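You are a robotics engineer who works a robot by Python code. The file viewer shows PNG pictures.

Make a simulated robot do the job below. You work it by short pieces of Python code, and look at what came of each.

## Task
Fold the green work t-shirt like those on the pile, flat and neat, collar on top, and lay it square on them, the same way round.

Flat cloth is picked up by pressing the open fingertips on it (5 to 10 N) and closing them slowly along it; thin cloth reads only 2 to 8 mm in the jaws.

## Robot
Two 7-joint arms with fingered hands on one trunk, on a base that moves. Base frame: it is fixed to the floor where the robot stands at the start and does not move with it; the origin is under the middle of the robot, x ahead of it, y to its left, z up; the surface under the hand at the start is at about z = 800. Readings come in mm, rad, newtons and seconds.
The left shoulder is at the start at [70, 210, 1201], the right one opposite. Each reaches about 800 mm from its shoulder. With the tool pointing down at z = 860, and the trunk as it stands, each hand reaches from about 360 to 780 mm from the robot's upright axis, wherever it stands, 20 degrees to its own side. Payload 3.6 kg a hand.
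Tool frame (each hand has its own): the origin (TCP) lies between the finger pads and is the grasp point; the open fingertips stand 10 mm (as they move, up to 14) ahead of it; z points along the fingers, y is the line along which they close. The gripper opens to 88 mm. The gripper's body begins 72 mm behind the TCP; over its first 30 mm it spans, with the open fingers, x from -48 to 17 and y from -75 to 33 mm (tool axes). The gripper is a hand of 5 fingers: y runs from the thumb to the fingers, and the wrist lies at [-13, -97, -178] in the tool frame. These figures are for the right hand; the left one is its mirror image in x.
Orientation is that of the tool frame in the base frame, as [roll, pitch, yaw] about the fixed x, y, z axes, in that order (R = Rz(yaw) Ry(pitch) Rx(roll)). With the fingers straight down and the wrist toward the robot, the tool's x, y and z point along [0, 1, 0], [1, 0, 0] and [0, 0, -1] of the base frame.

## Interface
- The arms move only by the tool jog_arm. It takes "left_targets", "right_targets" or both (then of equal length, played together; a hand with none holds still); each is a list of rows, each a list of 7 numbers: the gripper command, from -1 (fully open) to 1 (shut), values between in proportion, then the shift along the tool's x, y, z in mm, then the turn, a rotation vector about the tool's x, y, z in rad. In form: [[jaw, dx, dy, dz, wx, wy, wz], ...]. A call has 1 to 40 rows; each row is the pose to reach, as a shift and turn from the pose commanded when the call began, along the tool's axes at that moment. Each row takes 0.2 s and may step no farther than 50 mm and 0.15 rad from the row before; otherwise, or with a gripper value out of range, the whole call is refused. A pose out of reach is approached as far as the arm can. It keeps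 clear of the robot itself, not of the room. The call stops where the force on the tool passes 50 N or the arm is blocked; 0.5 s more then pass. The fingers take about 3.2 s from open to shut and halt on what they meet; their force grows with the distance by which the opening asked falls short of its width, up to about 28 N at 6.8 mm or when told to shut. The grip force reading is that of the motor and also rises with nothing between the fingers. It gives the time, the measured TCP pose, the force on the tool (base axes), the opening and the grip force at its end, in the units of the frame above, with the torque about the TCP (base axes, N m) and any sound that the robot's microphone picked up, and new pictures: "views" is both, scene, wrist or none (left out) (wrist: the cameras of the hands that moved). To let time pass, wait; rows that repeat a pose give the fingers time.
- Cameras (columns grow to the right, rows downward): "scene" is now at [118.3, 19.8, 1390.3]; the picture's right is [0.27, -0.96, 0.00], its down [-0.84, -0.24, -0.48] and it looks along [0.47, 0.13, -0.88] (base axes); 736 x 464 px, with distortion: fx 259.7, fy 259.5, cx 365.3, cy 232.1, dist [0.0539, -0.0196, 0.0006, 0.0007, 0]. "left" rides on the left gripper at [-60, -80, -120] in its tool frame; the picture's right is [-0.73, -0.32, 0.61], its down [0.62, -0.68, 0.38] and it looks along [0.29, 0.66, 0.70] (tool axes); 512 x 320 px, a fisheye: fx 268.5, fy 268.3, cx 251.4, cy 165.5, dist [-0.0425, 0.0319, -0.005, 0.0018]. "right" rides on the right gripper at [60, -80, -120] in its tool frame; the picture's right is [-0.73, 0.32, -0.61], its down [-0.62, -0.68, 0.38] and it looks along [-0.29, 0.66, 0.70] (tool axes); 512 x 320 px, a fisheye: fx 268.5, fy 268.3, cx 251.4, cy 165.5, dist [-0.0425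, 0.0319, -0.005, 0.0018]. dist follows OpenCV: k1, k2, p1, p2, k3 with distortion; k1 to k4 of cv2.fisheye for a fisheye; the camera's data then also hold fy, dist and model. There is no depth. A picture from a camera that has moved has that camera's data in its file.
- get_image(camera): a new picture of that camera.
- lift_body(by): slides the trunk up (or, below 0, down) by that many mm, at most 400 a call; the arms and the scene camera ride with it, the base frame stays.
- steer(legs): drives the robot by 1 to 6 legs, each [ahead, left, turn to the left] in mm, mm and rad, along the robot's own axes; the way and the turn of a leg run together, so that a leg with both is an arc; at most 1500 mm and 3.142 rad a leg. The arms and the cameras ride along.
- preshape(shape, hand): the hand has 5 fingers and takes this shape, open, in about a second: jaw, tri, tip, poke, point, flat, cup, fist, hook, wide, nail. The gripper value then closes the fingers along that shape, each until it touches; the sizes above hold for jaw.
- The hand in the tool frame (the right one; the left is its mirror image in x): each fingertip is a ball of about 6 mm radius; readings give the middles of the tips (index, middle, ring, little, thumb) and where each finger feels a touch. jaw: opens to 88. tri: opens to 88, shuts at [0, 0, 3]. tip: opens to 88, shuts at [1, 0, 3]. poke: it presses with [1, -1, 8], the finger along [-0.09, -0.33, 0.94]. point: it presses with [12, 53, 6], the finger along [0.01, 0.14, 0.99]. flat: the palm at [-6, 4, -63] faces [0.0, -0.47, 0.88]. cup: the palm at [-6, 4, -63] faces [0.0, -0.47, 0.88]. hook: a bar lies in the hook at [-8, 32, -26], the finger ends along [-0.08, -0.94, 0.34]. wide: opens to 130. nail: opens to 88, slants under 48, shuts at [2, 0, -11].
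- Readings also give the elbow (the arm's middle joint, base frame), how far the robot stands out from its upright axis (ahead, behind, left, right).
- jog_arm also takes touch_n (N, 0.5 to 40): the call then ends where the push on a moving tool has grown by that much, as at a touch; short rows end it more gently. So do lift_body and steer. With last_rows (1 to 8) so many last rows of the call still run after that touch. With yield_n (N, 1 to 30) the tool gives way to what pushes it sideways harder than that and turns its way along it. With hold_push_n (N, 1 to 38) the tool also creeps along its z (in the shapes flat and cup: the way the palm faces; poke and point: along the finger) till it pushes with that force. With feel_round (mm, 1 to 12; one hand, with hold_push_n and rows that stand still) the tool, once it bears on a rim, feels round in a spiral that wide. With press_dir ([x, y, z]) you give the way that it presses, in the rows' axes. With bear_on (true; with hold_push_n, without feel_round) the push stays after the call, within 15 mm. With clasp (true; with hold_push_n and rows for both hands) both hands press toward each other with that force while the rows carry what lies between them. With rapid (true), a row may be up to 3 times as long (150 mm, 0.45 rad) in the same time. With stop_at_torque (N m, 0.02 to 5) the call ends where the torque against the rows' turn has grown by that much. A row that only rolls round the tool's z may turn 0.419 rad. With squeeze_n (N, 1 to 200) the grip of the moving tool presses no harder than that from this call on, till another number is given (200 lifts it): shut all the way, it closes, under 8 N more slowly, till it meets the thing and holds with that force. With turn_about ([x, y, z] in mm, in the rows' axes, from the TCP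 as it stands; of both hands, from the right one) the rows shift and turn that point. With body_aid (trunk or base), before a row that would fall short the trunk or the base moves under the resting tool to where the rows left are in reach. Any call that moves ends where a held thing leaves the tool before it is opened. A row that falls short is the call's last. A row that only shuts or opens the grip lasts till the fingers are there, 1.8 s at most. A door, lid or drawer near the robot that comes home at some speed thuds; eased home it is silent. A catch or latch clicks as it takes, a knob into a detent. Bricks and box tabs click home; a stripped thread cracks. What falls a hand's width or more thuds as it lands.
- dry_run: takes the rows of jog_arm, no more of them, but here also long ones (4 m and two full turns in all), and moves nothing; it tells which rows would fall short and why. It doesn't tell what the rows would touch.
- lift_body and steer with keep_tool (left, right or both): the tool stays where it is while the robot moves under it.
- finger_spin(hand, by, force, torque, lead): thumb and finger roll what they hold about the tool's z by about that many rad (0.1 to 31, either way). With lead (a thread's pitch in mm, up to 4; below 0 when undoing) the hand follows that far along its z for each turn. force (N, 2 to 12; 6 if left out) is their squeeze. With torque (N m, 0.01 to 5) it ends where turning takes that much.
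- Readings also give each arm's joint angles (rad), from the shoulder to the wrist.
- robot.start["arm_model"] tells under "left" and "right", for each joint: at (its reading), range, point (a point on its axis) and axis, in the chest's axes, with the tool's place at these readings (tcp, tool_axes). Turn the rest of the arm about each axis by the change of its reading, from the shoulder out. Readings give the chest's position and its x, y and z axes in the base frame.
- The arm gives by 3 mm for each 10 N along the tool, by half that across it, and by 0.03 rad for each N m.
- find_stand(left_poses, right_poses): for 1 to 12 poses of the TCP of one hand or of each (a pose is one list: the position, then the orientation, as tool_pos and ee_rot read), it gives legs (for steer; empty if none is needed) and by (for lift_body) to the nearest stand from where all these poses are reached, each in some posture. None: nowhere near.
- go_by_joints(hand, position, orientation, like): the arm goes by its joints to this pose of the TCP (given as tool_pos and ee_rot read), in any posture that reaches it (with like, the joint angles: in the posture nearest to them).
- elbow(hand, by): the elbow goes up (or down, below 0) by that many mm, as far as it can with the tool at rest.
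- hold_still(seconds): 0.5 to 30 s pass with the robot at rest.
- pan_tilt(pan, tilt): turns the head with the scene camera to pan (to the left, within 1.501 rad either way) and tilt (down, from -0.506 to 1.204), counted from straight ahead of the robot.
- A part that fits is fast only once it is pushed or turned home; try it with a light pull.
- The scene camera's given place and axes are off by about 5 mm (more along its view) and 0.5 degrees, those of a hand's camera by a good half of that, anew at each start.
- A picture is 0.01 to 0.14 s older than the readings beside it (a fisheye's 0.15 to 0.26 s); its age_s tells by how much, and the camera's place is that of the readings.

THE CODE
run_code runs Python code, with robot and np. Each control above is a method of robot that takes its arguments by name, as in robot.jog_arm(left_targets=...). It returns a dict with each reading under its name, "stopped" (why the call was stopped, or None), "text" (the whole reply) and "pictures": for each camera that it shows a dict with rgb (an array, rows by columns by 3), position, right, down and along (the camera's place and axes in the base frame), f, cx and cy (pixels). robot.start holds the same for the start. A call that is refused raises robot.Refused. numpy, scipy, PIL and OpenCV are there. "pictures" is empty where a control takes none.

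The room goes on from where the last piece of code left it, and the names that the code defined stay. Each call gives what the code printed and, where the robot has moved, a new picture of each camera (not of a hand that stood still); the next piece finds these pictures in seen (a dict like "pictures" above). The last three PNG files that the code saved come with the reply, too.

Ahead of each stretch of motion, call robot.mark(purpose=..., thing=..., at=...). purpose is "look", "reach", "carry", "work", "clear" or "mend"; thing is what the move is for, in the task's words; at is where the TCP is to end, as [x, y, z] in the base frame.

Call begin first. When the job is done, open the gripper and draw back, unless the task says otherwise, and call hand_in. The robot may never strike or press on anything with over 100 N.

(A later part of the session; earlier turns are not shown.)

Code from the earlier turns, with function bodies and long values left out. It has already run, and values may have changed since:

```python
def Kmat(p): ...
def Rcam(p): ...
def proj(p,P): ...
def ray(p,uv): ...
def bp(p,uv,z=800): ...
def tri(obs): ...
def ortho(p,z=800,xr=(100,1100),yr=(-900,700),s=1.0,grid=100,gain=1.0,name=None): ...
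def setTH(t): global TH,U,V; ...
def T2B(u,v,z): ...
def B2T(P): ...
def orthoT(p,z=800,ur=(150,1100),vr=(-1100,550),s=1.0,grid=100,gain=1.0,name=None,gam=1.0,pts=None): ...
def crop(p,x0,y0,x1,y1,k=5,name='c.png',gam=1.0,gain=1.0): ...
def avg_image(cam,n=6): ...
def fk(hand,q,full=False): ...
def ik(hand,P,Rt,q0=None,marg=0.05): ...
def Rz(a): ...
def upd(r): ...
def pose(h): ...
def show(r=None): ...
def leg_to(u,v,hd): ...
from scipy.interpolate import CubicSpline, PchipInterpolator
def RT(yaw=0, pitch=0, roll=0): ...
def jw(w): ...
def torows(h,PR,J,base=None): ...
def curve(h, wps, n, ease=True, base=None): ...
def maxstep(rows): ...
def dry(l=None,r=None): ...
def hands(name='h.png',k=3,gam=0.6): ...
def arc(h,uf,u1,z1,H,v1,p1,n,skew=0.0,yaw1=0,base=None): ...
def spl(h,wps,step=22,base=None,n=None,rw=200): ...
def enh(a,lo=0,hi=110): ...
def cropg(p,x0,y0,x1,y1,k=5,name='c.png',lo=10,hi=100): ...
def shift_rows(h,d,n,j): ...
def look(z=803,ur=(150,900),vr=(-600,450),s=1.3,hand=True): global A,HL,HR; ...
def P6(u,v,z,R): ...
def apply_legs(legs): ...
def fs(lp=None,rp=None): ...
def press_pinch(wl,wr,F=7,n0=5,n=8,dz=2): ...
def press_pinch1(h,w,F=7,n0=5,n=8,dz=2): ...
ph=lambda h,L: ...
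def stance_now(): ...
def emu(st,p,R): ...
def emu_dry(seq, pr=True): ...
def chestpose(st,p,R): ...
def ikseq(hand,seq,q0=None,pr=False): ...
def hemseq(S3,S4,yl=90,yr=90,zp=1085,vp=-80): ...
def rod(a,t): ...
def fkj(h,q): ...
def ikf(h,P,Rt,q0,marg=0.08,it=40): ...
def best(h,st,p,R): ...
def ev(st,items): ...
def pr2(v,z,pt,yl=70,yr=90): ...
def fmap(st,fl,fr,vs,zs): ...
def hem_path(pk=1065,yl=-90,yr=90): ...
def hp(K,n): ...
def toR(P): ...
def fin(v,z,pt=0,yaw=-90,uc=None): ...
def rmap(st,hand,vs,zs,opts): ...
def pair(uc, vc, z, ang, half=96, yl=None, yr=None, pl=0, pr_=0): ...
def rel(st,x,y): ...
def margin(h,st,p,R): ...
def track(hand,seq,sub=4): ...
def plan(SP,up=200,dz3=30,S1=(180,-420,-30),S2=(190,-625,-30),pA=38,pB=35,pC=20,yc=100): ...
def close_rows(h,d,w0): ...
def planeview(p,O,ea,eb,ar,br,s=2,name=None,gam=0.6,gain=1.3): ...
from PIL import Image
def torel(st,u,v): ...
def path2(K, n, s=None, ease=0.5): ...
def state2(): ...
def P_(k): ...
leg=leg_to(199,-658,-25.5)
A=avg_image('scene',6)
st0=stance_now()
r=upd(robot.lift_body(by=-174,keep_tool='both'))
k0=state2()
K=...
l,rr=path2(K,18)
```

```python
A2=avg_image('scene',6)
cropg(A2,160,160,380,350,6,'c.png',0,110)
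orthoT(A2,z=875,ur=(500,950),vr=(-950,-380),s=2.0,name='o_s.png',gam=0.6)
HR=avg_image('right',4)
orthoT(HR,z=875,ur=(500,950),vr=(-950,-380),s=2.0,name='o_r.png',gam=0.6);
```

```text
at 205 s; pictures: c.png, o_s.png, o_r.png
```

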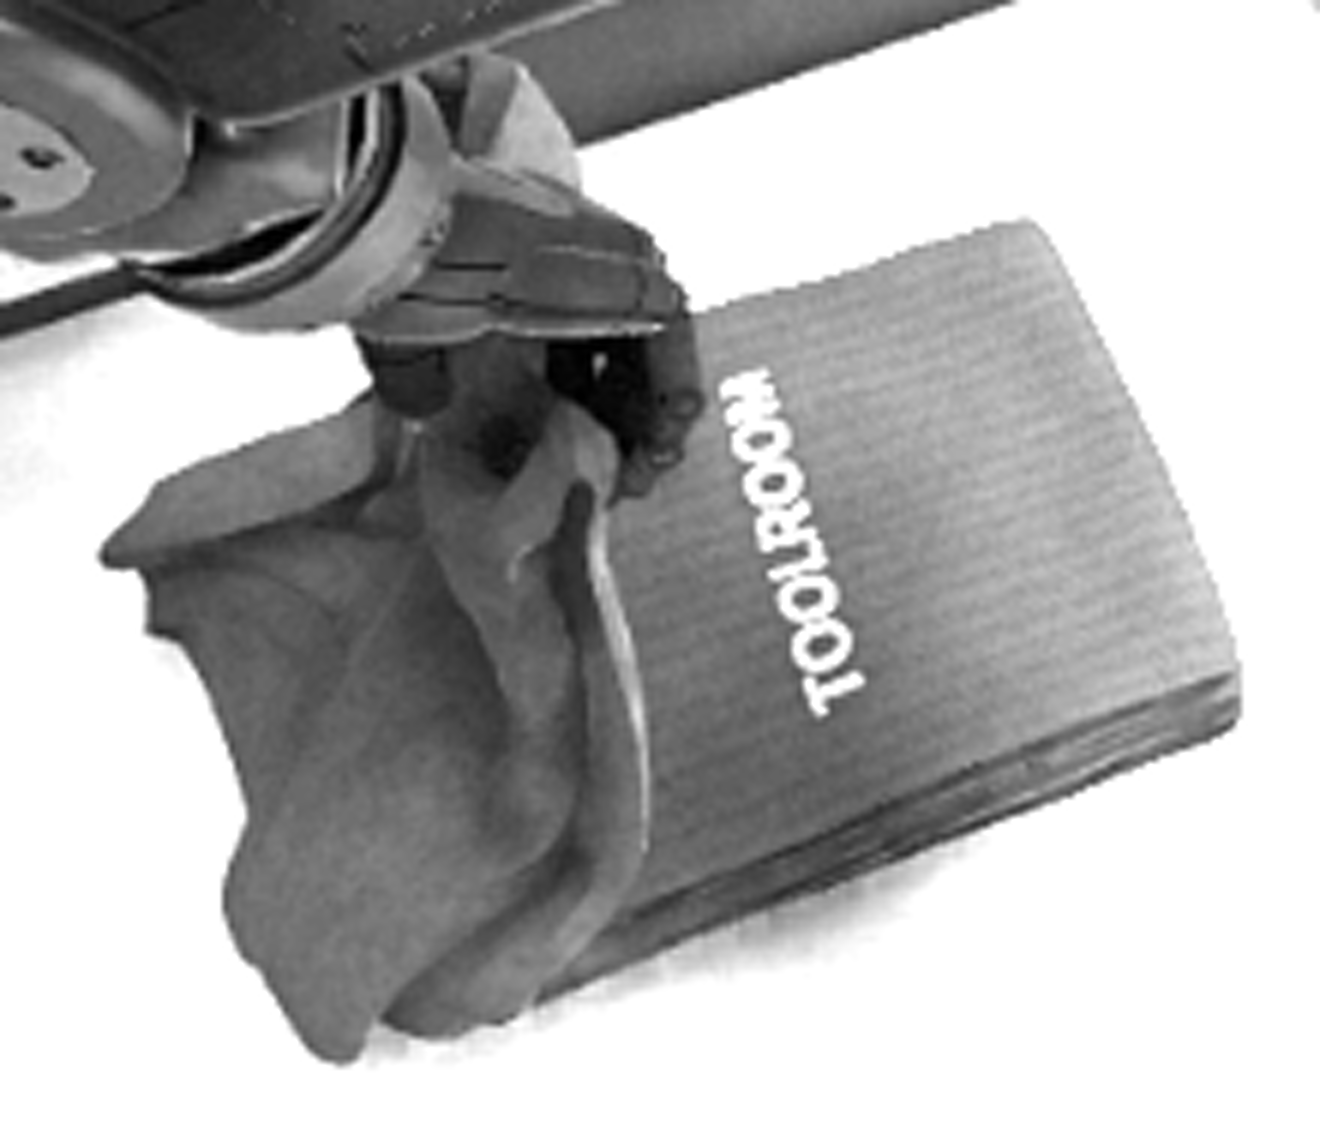

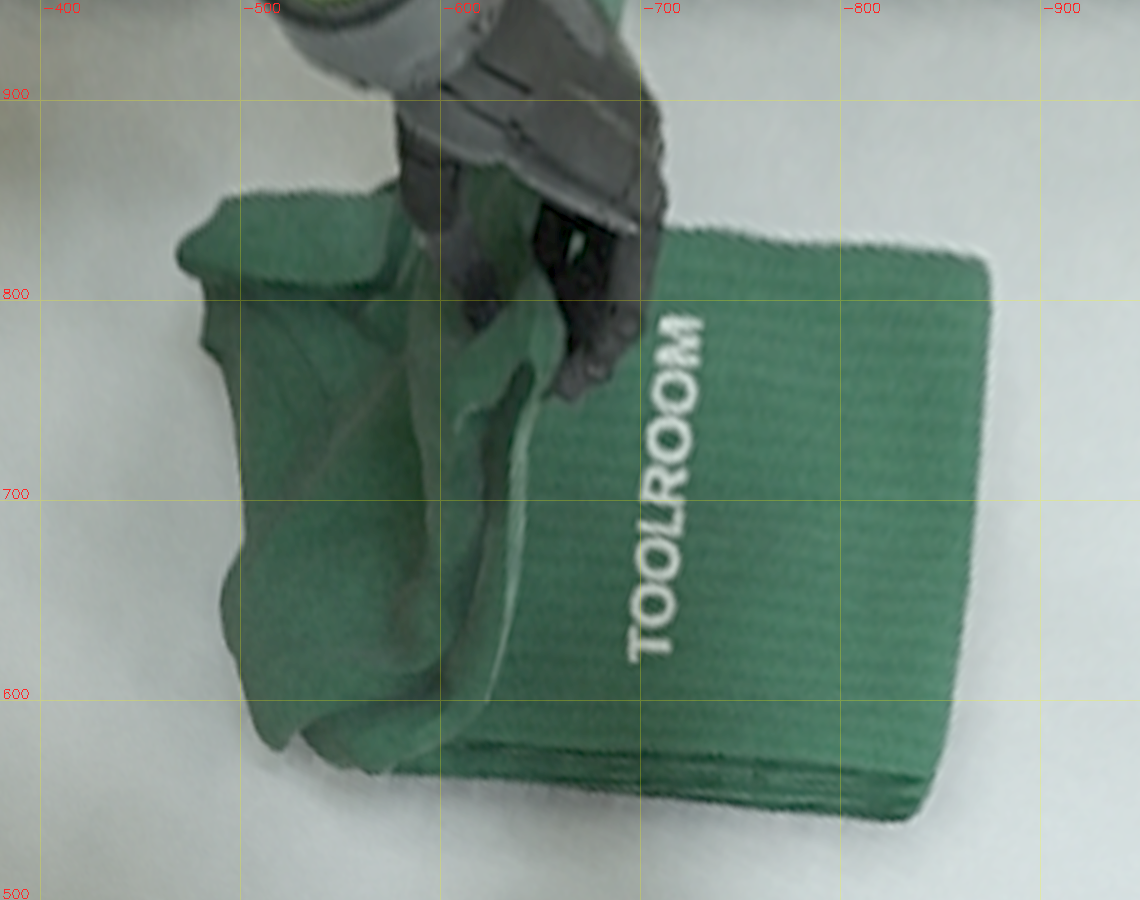

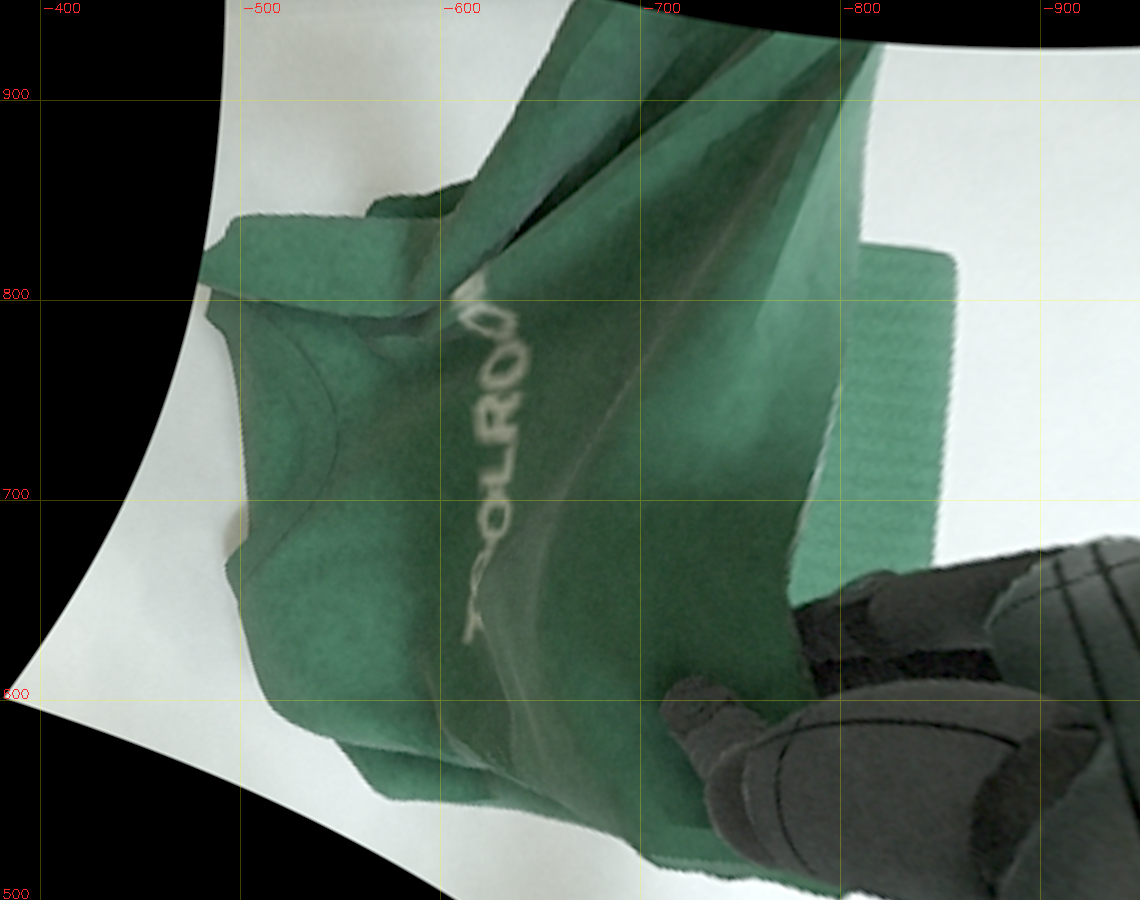

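```python
for ylm,yle in ((-114,-108),(-110,-105),(-106,-103)):
    K=[k0,[728,-700,1040,-95,92.5,ylm+6,-74,4,-21],[724,-745,995,-95,93.5,ylm,-86,-5,-24],[715,-788,935,-95,95,(ylm+yle)/2,-94,-17,-28],[708,-818,897,-95,95,yle,-95,-24,-32]]
    l,rr=path2(K,20);print(ylm,maxstep(l),maxstep(rr))
    if dry(l,rr):break
else: raise SystemExit
robot.mark(purpose='carry',thing='folded green t-shirt onto the pile',at=[float(x) for x in T2B(708,-818,897)])
r=upd(robot.jog_arm(left_targets=l,right_targets=rr));show(r)
print(r['left_fingertips'],r['right_fingertips'])
A=avg_image('scene',6)
cropg(A,170,160,410,350,6,'c.png',0,110)
orthoT(A,z=875,ur=(500,950),vr=(-950,-380),s=2.0,name='o_s.png',gam=0.6);
```

```text
-114 (np.float64(14.1), np.float64(0.078)) (np.float64(14.1), np.float64(0.063))
every row is in reach
left T [ 803.1 -827.3  896.3] rot [-2.723, -0.003, 0.028] F [-0.8, -0.1, 0.4] w 0.0 g 28.5 q [1.395, 0.223, -1.693, 0.789, 1.74, -1.189, -0.918]
right T [ 612.6 -810.3  895.7] rot [-2.583, 0.002, 0.254] F [-0.5, 1.6, 0.0] w 5.9 g 27.5 q [1.672, 0.147, -2.096, 1.676, 1.585, -1.133, 2.717]
robot T [ 203.  -653.2] head -25.5 chest [412.3, -549.6, 1225.2] t 209.7
[[-4.5, 10.5, 4.2], [6.0, 1.7, 2.4], [22.6, -1.3, 1.3], [36.2, 1.9, -10.4], [-14.3, -0.4, 0.3]] [[5.4, 12.8, 3.5], [-8.2, 8.9, 3.4], [-23.4, 5.4, -0.6], [-36.2, 4.8, -10.6], [1.7, -2.1, 0.0]]
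at 210 s; pictures: scene, right, left, c.png, o_s.png
```

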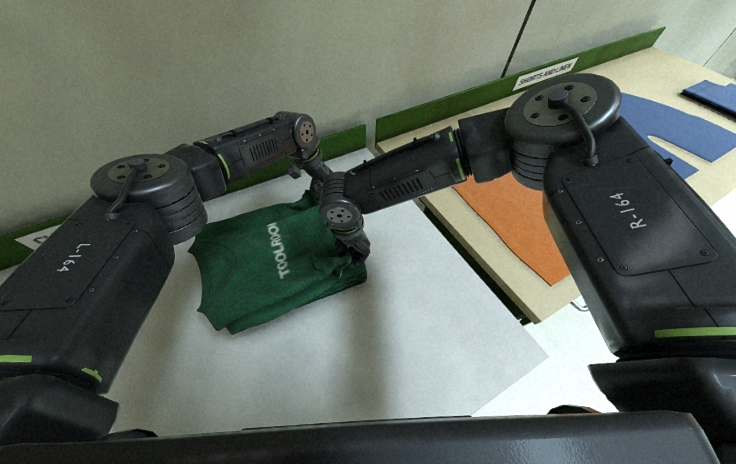

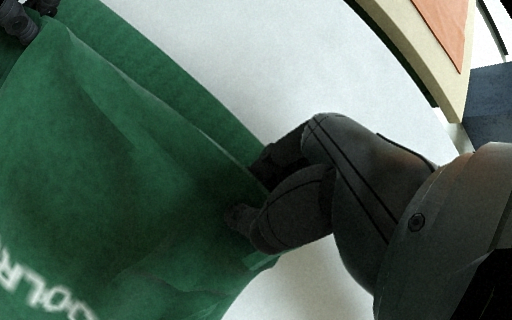

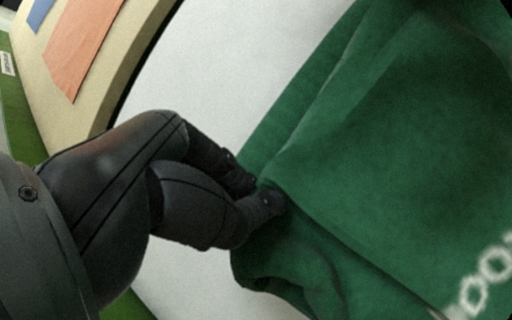

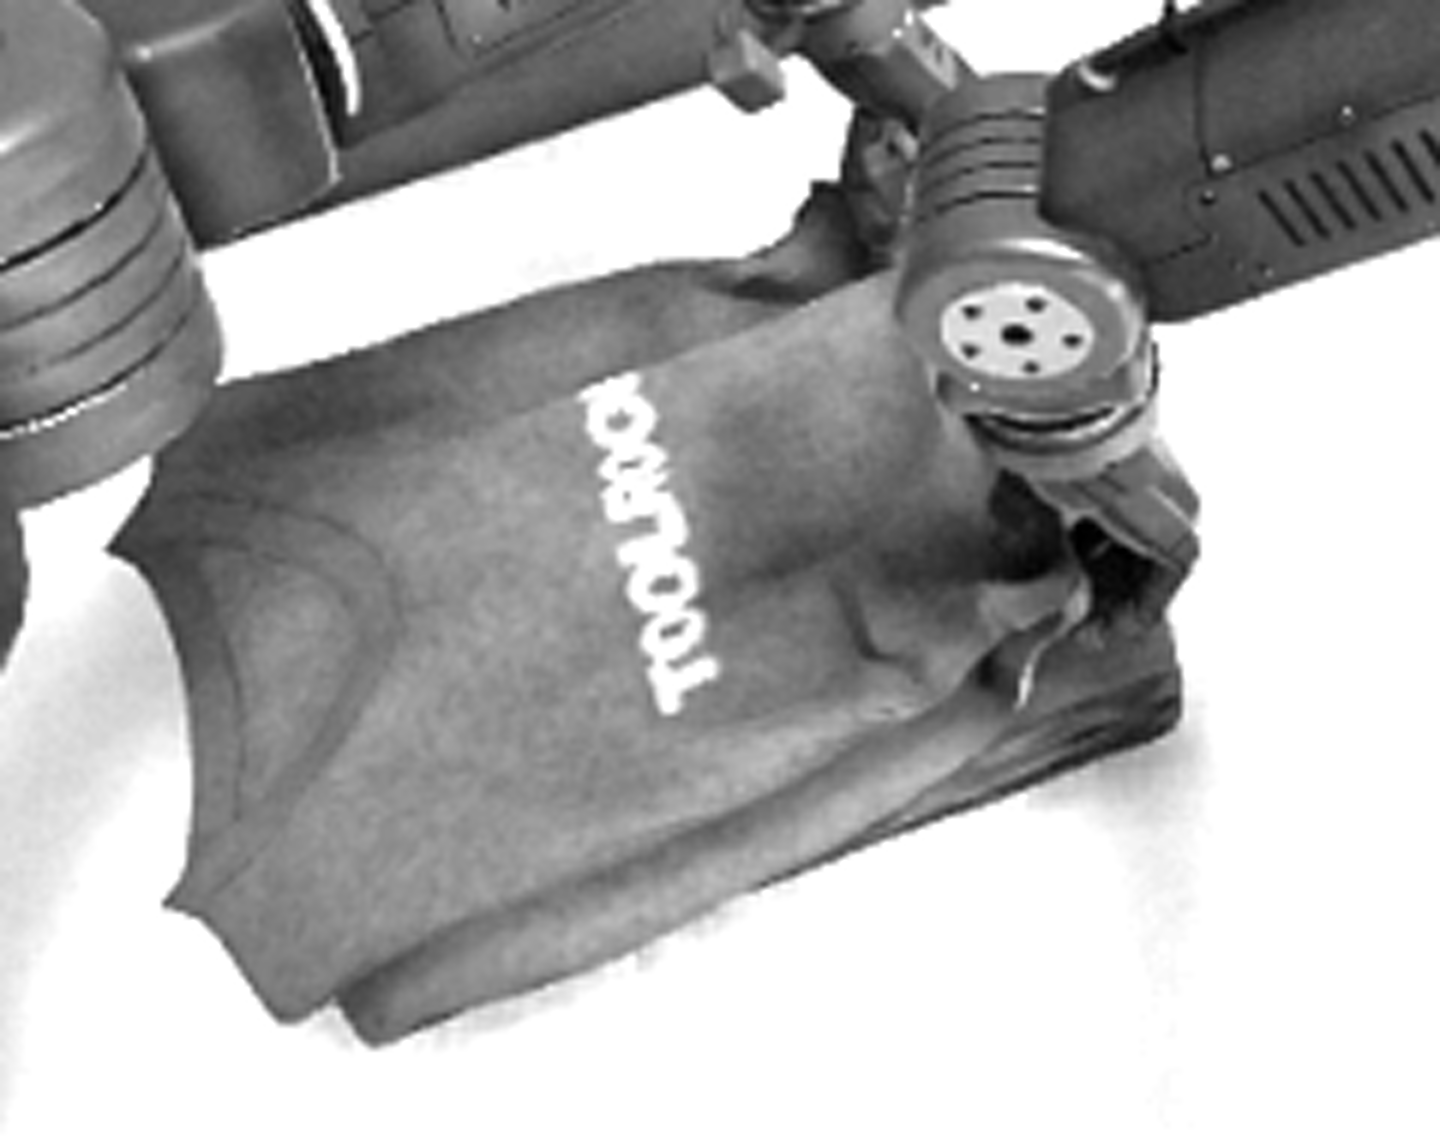

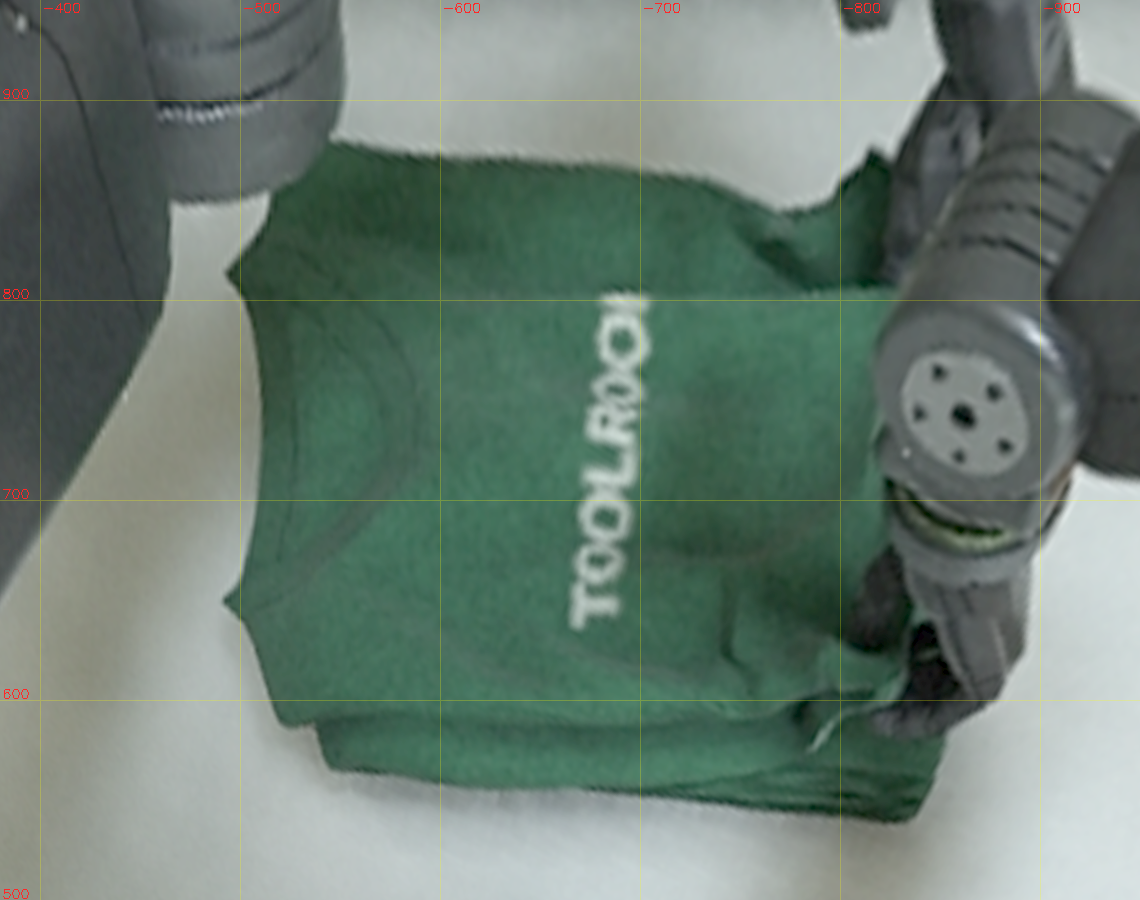

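```python
HL=avg_image('left',5);HR=avg_image('right',5)
cropg(HL,150,0,512,320,3,'hl.png',0,110);cropg(HR,0,0,362,320,3,'hr.png',0,120)
a=orthoT(HL,z=880,ur=(520,900),vr=(-930,-620),s=2.2,gam=0.6,grid=50);b=orthoT(HR,z=880,ur=(520,900),vr=(-930,-620),s=2.2,gam=0.6,grid=50)
Image.fromarray(np.hstack([a,b])).save('o_h.png')
```

```text
at 210 s; pictures: hl.png, hr.png, o_h.png
```

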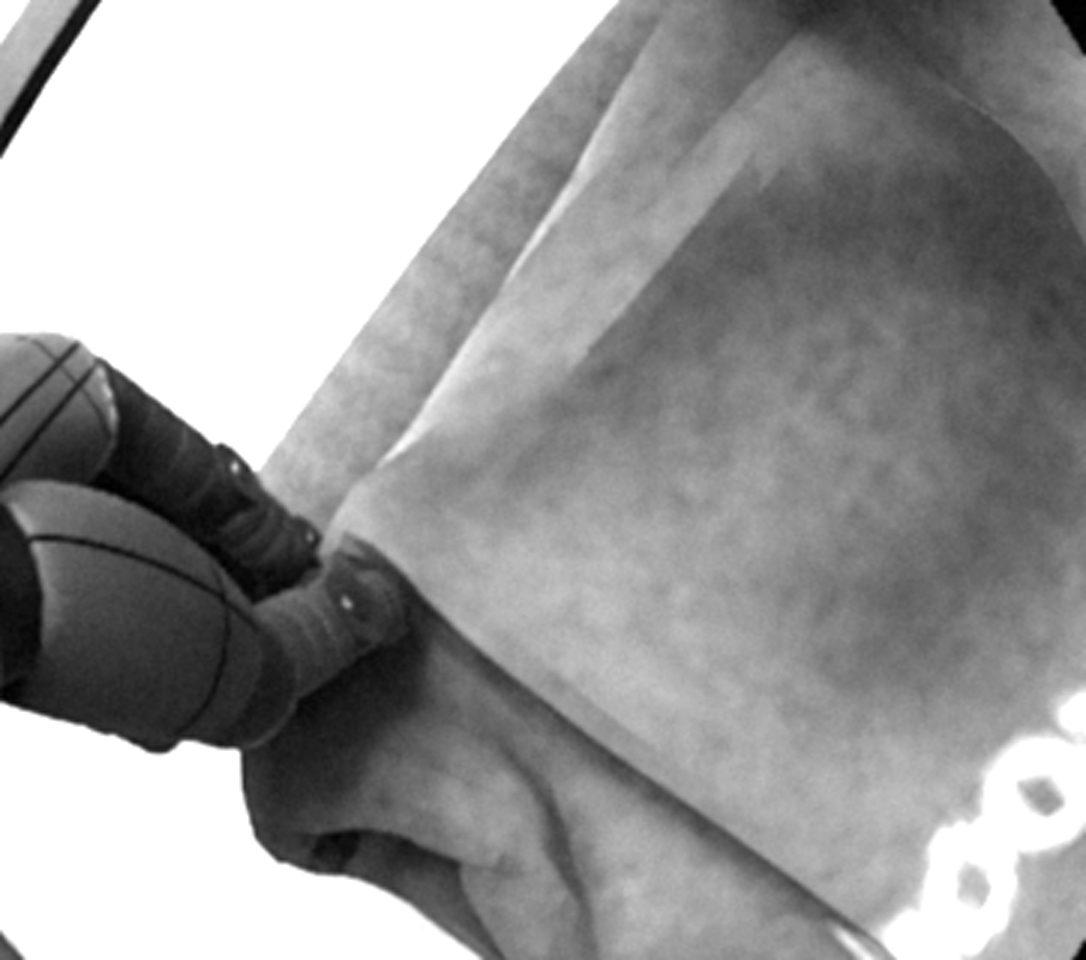

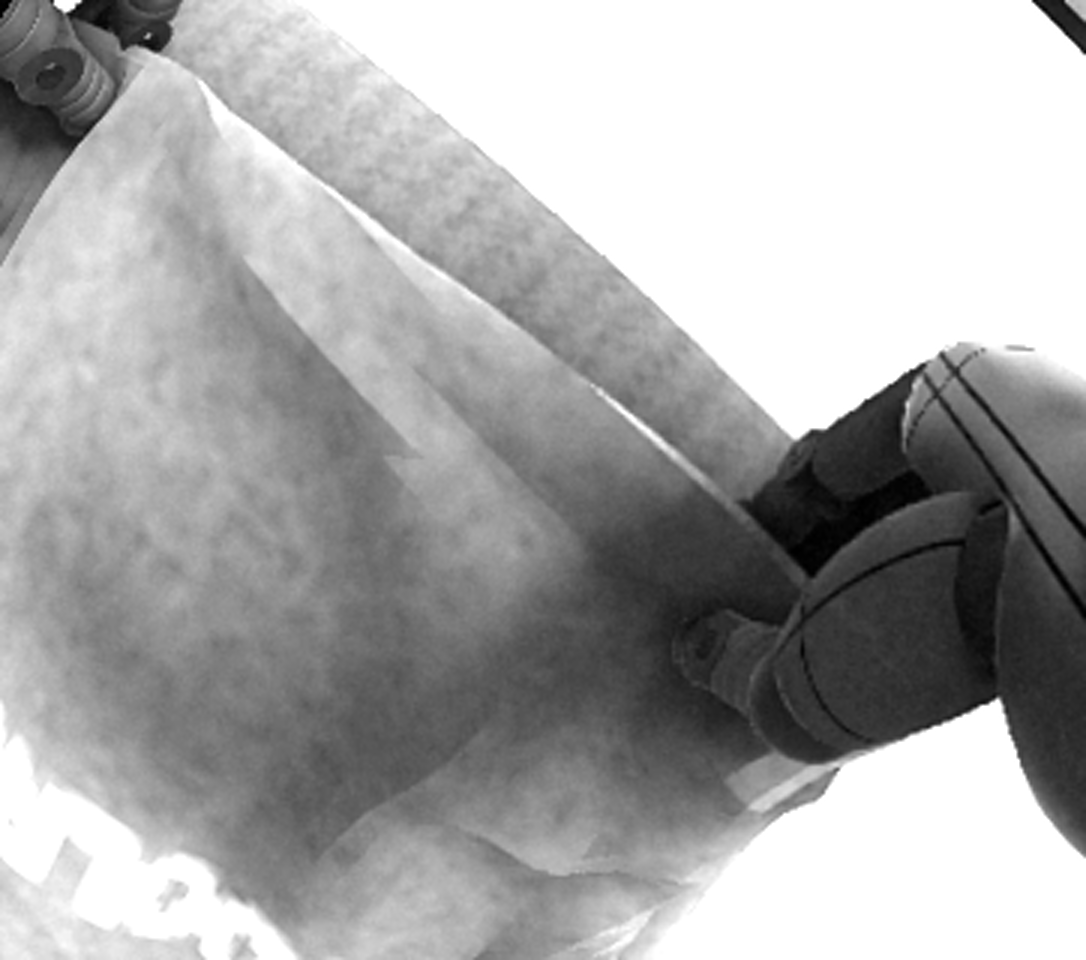

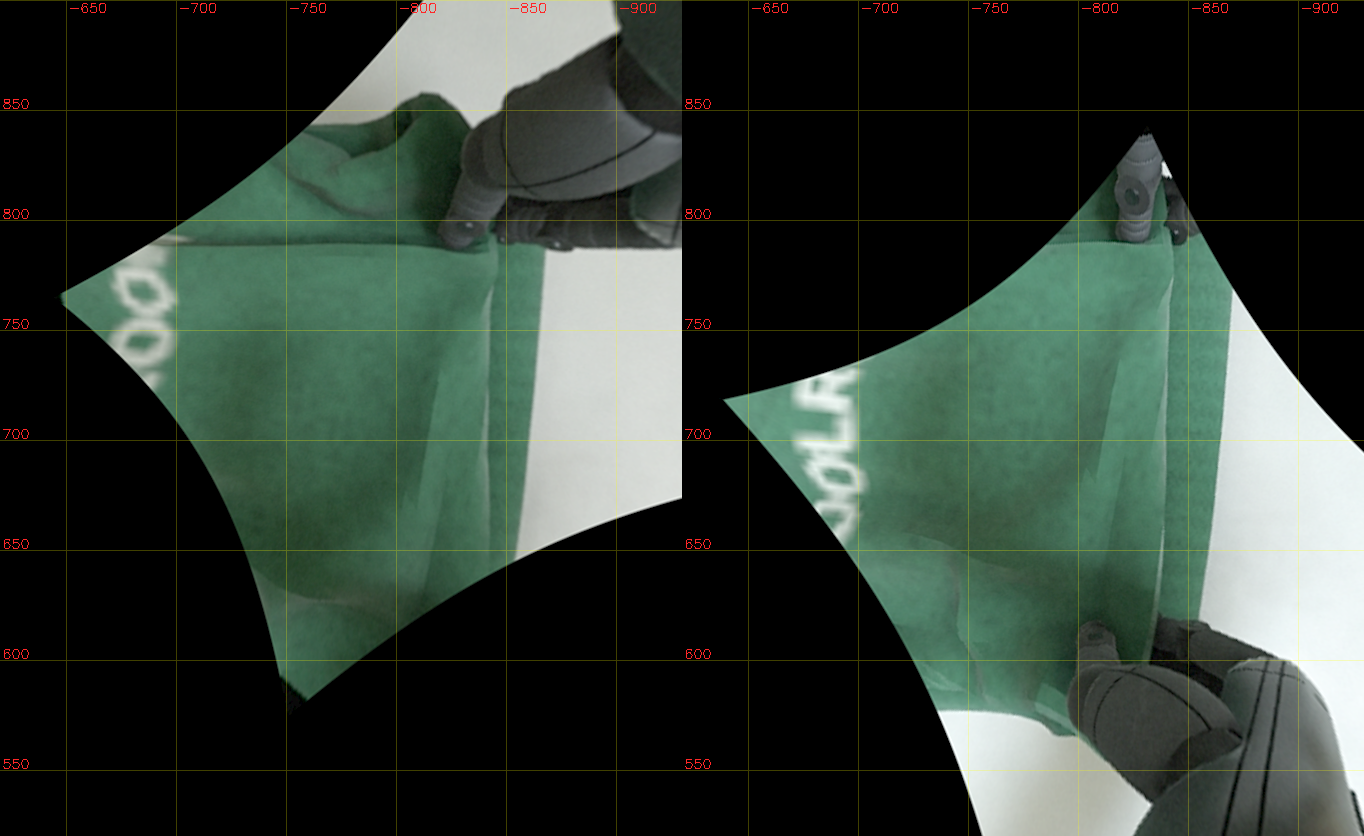

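```python
k0=state2();print(np.round(k0,1))
K=[k0,[712.5,-840,888,-97,96,-107,-96,-25,-36]]
l,rr=path2(K,6);print(maxstep(l),maxstep(rr))
if dry(l,rr):
    robot.mark(purpose='carry',thing='folded green t-shirt square on the pile',at=[float(x) for x in T2B(712.5,-840,888)])
    r=upd(robot.jog_arm(left_targets=l,right_targets=rr));show(r)
    print(r['left_fingertips'],r['right_fingertips'])
    A=avg_image('scene',6)
    orthoT(A,z=875,ur=(500,950),vr=(-950,-380),s=2.0,name='o_s.png',gam=0.6)
    HL=avg_image('left',4);HR=avg_image('right',4)
    a=orthoT(HL,z=880,ur=(520,900),vr=(-930,-620),s=2.2,gam=0.6,grid=50);b=orthoT(HR,z=880,ur=(520,900),vr=(-930,-620),s=2.2,gam=0.6,grid=50)
    Image.fromarray(np.hstack([a,b])).save('o_h.png')
```

```text
[ 707.8 -818.8  896.   -95.1   95.6 -107.9  -94.9  -24.   -32. ]
(np.float64(5.3), np.float64(0.005)) (np.float64(4.1), np.float64(0.015))
every row is in reach
left T [ 807.6 -852.8  887.8] rot [-2.707, 0.002, 0.041] F [-1.3, 1.0, 1.2] w 0.0 g 28.0 q [1.361, 0.023, -1.667, 0.44, 1.759, -1.229, -1.051]
right T [ 617.1 -828.2  887.9] rot [-2.515, -0.001, 0.238] F [-1.4, 1.1, -0.2] w 5.9 g 28.5 q [1.613, 0.236, -2.056, 1.662, 1.553, -1.11, 2.653]
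robot T [ 203.  -653.2] head -25.5 chest [412.0, -550.5, 1225.1] t 211.3
[[-4.5, 10.5, 4.2], [6.0, 1.7, 2.4], [22.6, -1.3, 1.3], [36.2, 1.9, -10.4], [-14.3, -0.4, 0.3]] [[5.4, 12.8, 3.5], [-8.2, 8.9, 3.4], [-22.8, 4.8, -1.7], [-36.2, 4.8, -10.6], [2.2, -3.2, -0.2]]
at 214 s; pictures: scene, right, left, o_s.png, o_h.png
```

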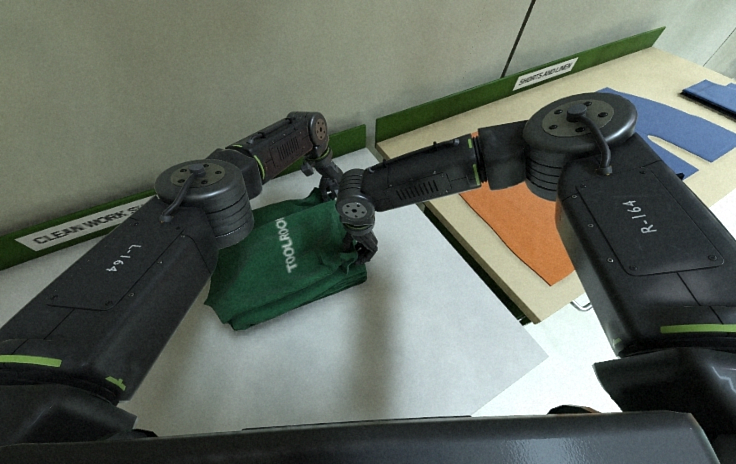

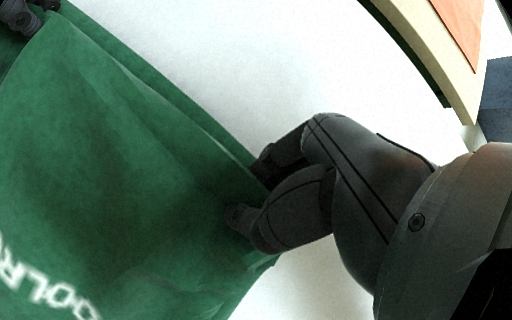

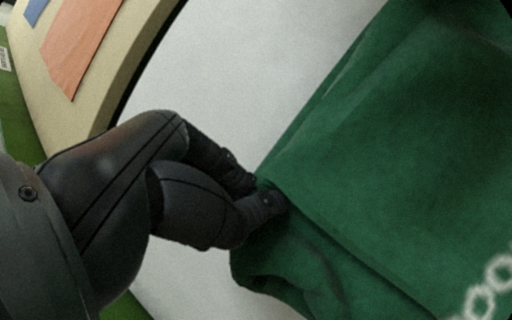

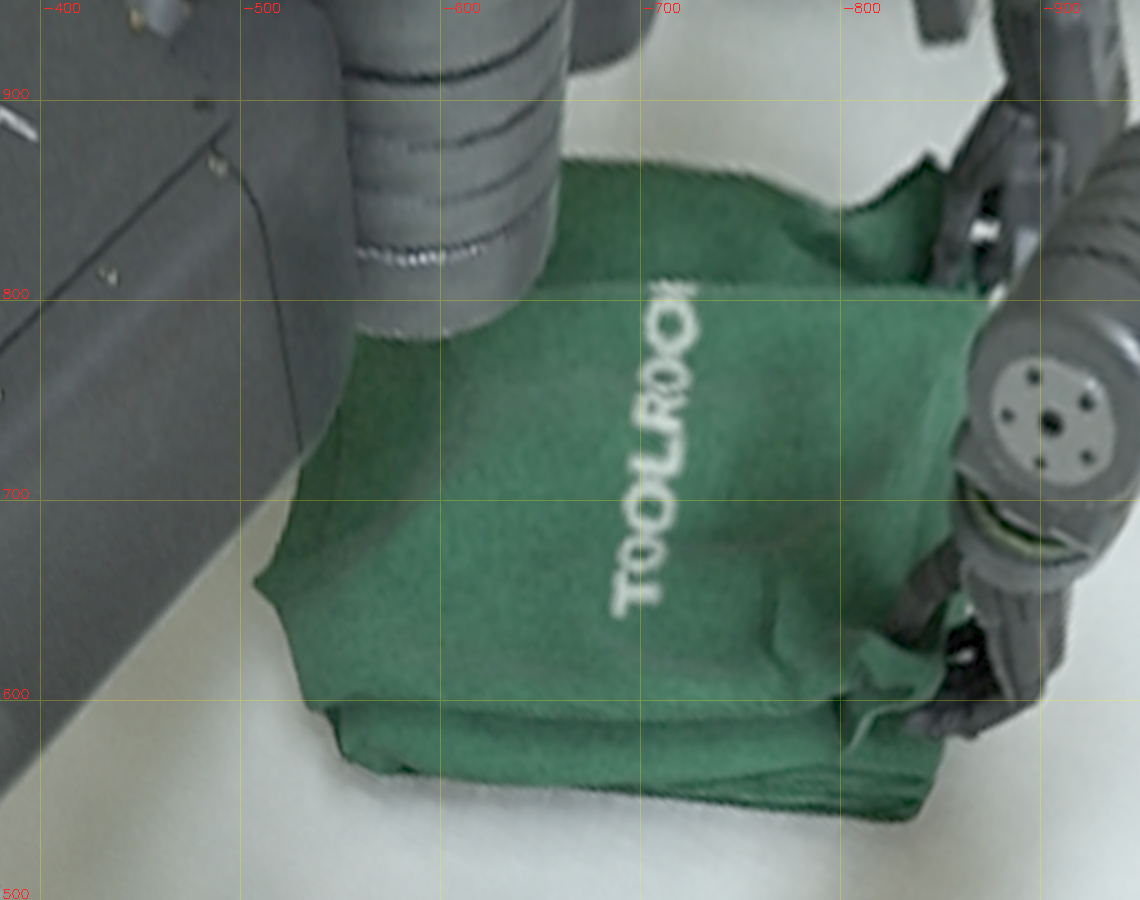

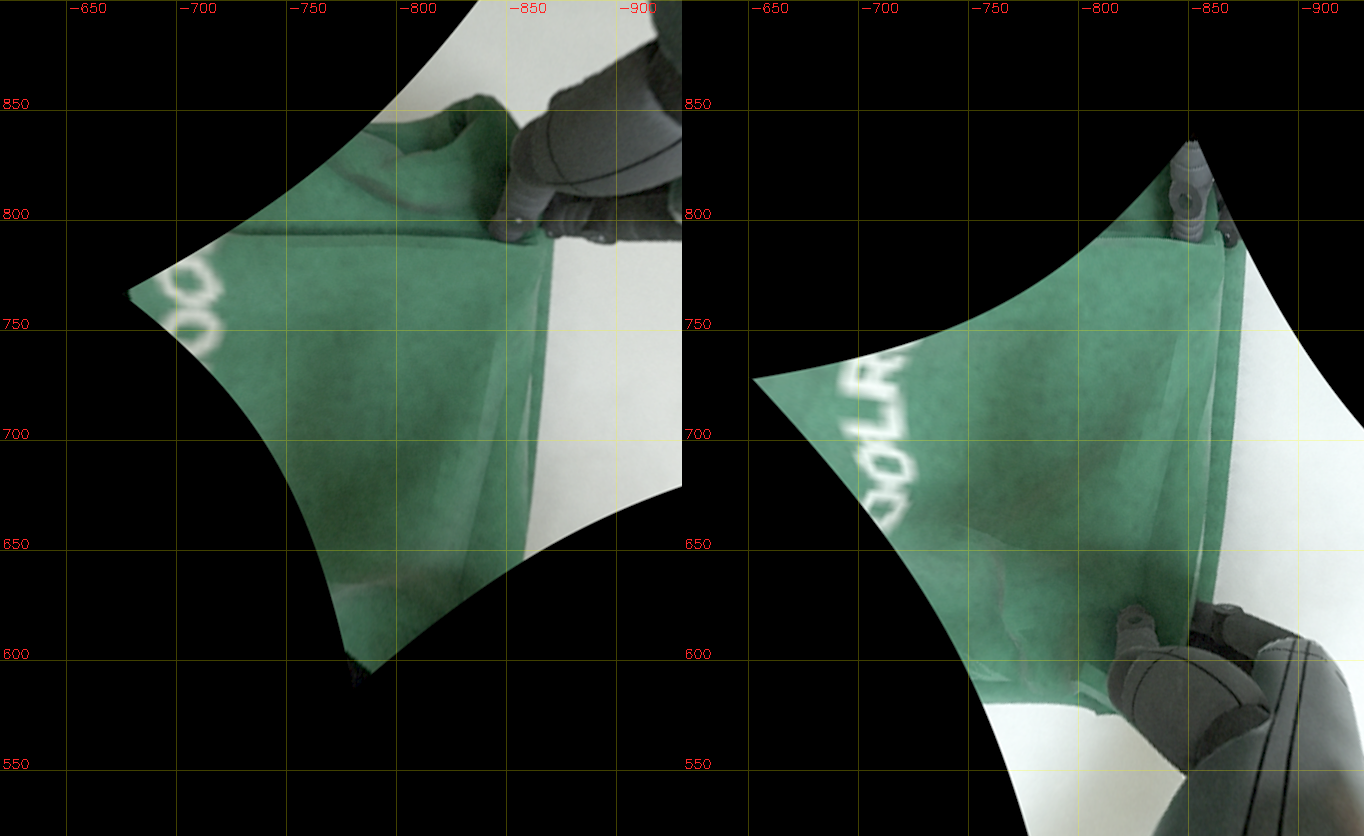

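```python
pl0,Rl0=pose('left');pr0,Rr0=pose('right');a0=B2T(pl0);b0=B2T(pr0)
# keyframes: row, dv, dz, yaw, pitch, width
KL=np.array([[0,0,0,-107,-25,0],[4,-3,1,-107,-25,30],[8,-10,5,-105,-23,55],[11,-20,22,-102,-18,66],[14,-22,60,-96,-12,66],[18,-10,125,-88,-5,66]],float)
KR=np.array([[0,0,0,-96,-36,0],[4,-5,2,-96,-36,30],[8,-18,6,-96,-35,55],[11,-45,22,-95,-32,66],[14,-62,60,-90,-28,66],[18,-70,125,-80,-22,66]],float)
def keys(h,p0,K,n):
    f=PchipInterpolator(K[:,0],K[:,1:]);PRs=[];J=[]
    for i in range(1,n+1):
        k=f(i);PRs.append((T2B(p0[0]+0.1*k[0],p0[1]+k[0],p0[2]+k[1]),RT(k[2],k[3])));J.append(float(np.clip(jw(max(k[4],10)),-1,1)))
    return torows(h,PRs,J)
l=keys('left',a0,KL,18);rr=keys('right',b0,KR,18)
print(maxstep(l),maxstep(rr),[round(x[0],2) for x in l]);ok=dry(l,rr)
```

```text
(np.float64(18.4), np.float64(0.052)) (np.float64(17.8), np.float64(0.057)) [0.77, 0.64, 0.48, 0.32, 0.16, 0.01, -0.13, -0.25, -0.36, -0.46, -0.5, -0.5, -0.5, -0.5, -0.5, -0.5, -0.5, -0.5]
every row is in reach
at 214 s; pictures: scene
```

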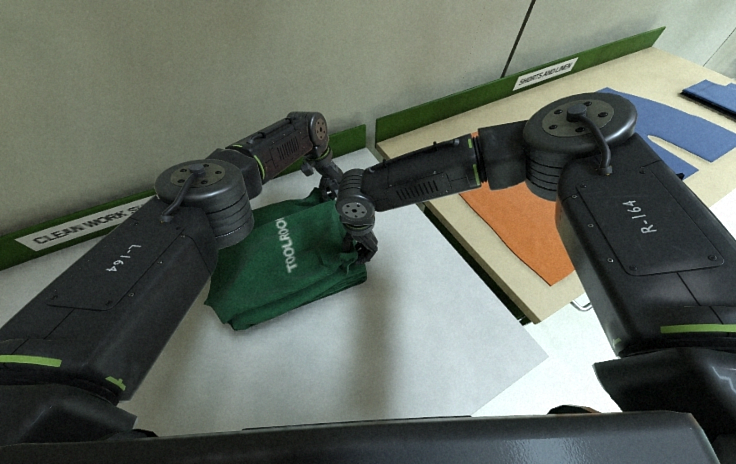

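```python
robot.mark(purpose='clear',thing='folded green t-shirt on the pile',at=[float(x) for x in T2B(708,-880,935)])
r=upd(robot.jog_arm(left_targets=l[:13],right_targets=rr[:13]));show(r)
A=avg_image('scene',6)
cropg(A,190,160,420,350,6,'c.png',0,110)
HL=avg_image('left',4);HR=avg_image('right',4)
Image.fromarray(np.hstack([cropg(HL,150,0,512,320,2,None,0,110),cropg(HR,0,0,362,320,2,None,0,120)])).save('h.png')
```

```text
left T [ 805.  -873.2  933.5] rot [-2.895, 0.0, 0.199] F [0.4, 0.0, 0.4] w 66.3 g 0.1 q [1.429, 0.199, -1.637, 0.75, 1.829, -1.108, -0.798]
right T [ 611.3 -886.7  933.7] rot [-2.623, -0.005, 0.301] F [-2.0, 0.5, -0.6] w 69.3 g 0.0 q [1.733, 0.351, -2.054, 1.742, 1.571, -1.227, 2.534]
robot T [ 203.  -653.2] head -25.5 chest [412.4, -550.4, 1225.8] t 217.9
at 218 s; pictures: scene, right, left, c.png, h.png
```

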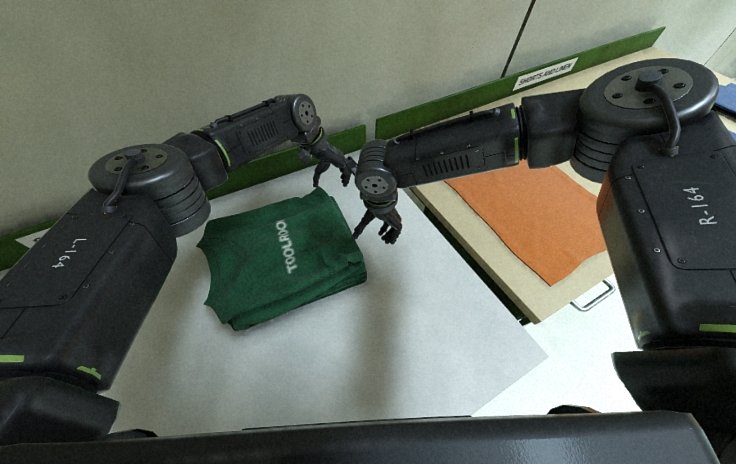

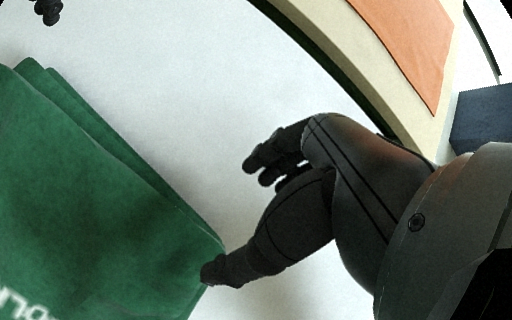

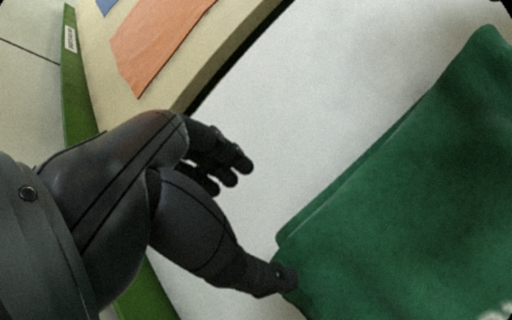

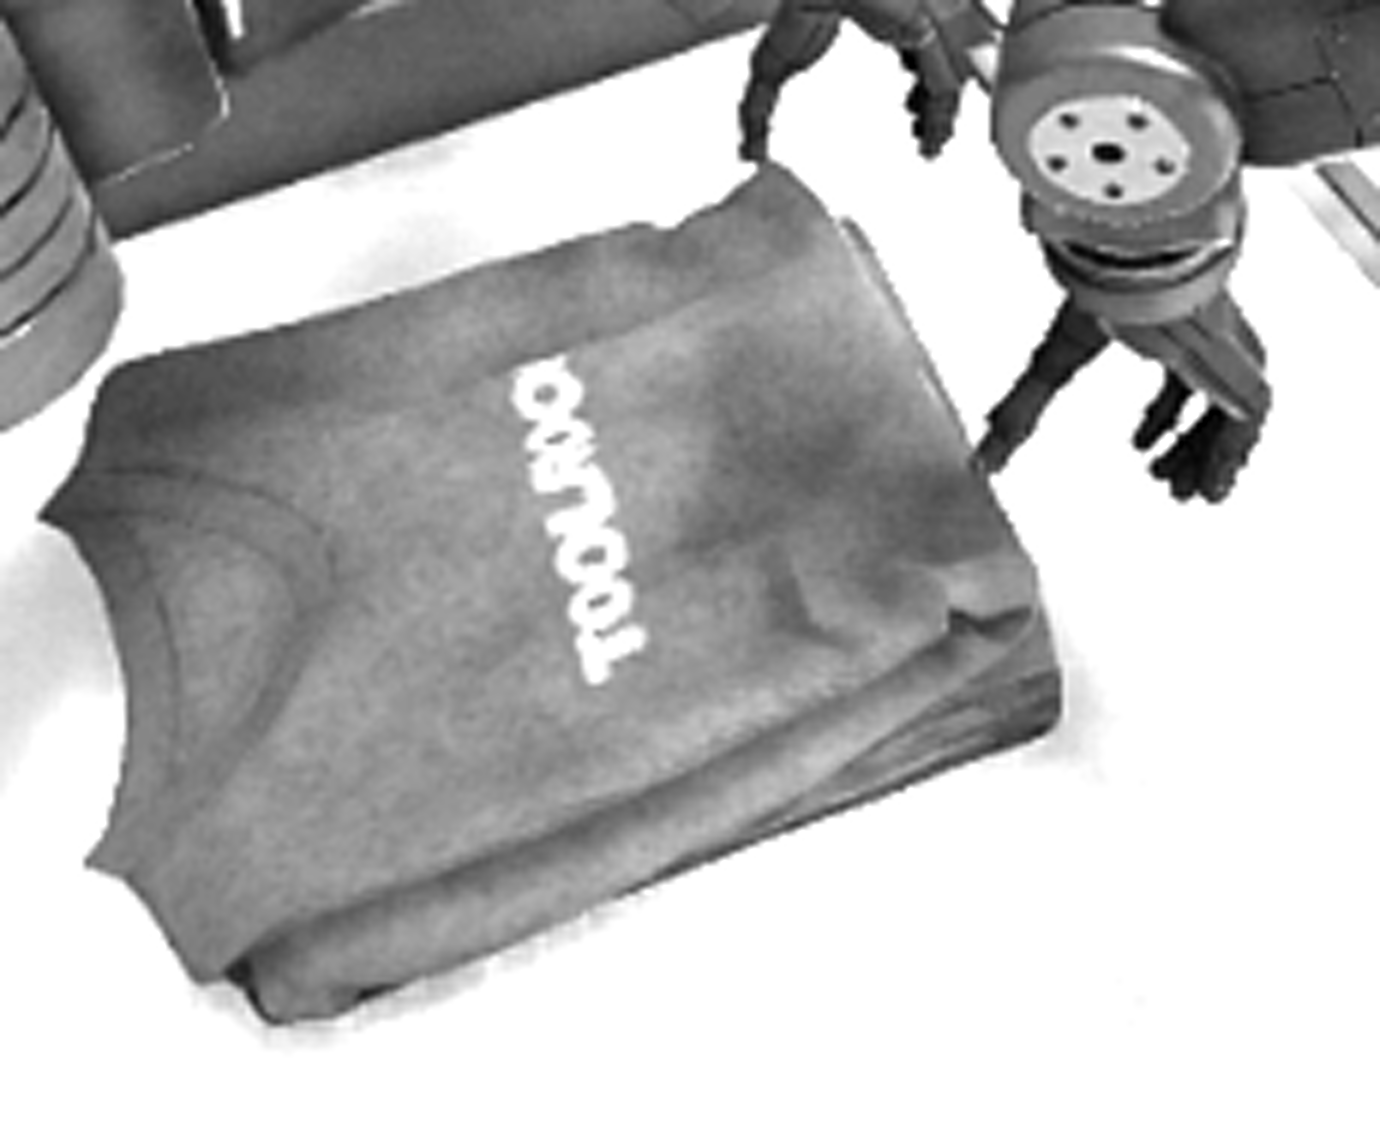

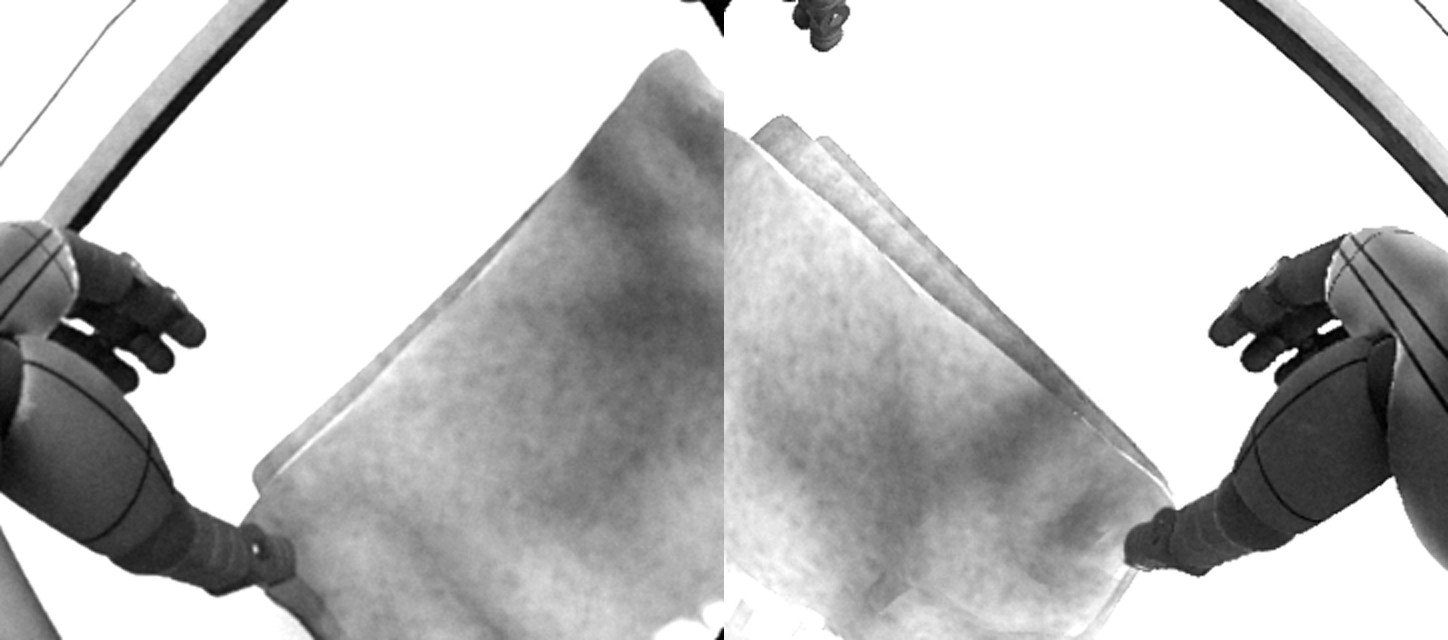

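```python
A=avg_image('scene',10)
pile=[(595,-540),(570,-852),(838,-878),(870,-570),(800,-522),(652,-512)]
orthoT(A,z=880,ur=(500,950),vr=(-950,-430),s=2.4,name='o_s.png',gam=0.6,grid=50,pts=pile)
a=orthoT(HL,z=880,ur=(520,900),vr=(-930,-620),s=2.2,gam=0.6,grid=50,pts=pile);b=orthoT(HR,z=880,ur=(520,900),vr=(-930,-620),s=2.2,gam=0.6,grid=50,pts=pile)
Image.fromarray(np.hstack([a,b])).save('o_h.png')
im=A['rgb'][170:345,180:385].astype(float)
Image.fromarray(np.clip(255*(im/255)**0.65*1.1,0,255).astype('uint8')).resize((205*6,175*6),Image.BICUBIC).save('c.png')
print(B2T(A['position']),B2T(HL['position']),B2T(HR['position']))
```

```text
[ 316.58043771 -713.8203951  1423.5       ] [ 752.6952298  -816.27515645 1069.5       ] [ 669.22436041 -879.43474768 1077.3       ]
at 218 s; pictures: o_s.png, o_h.png, c.png
```

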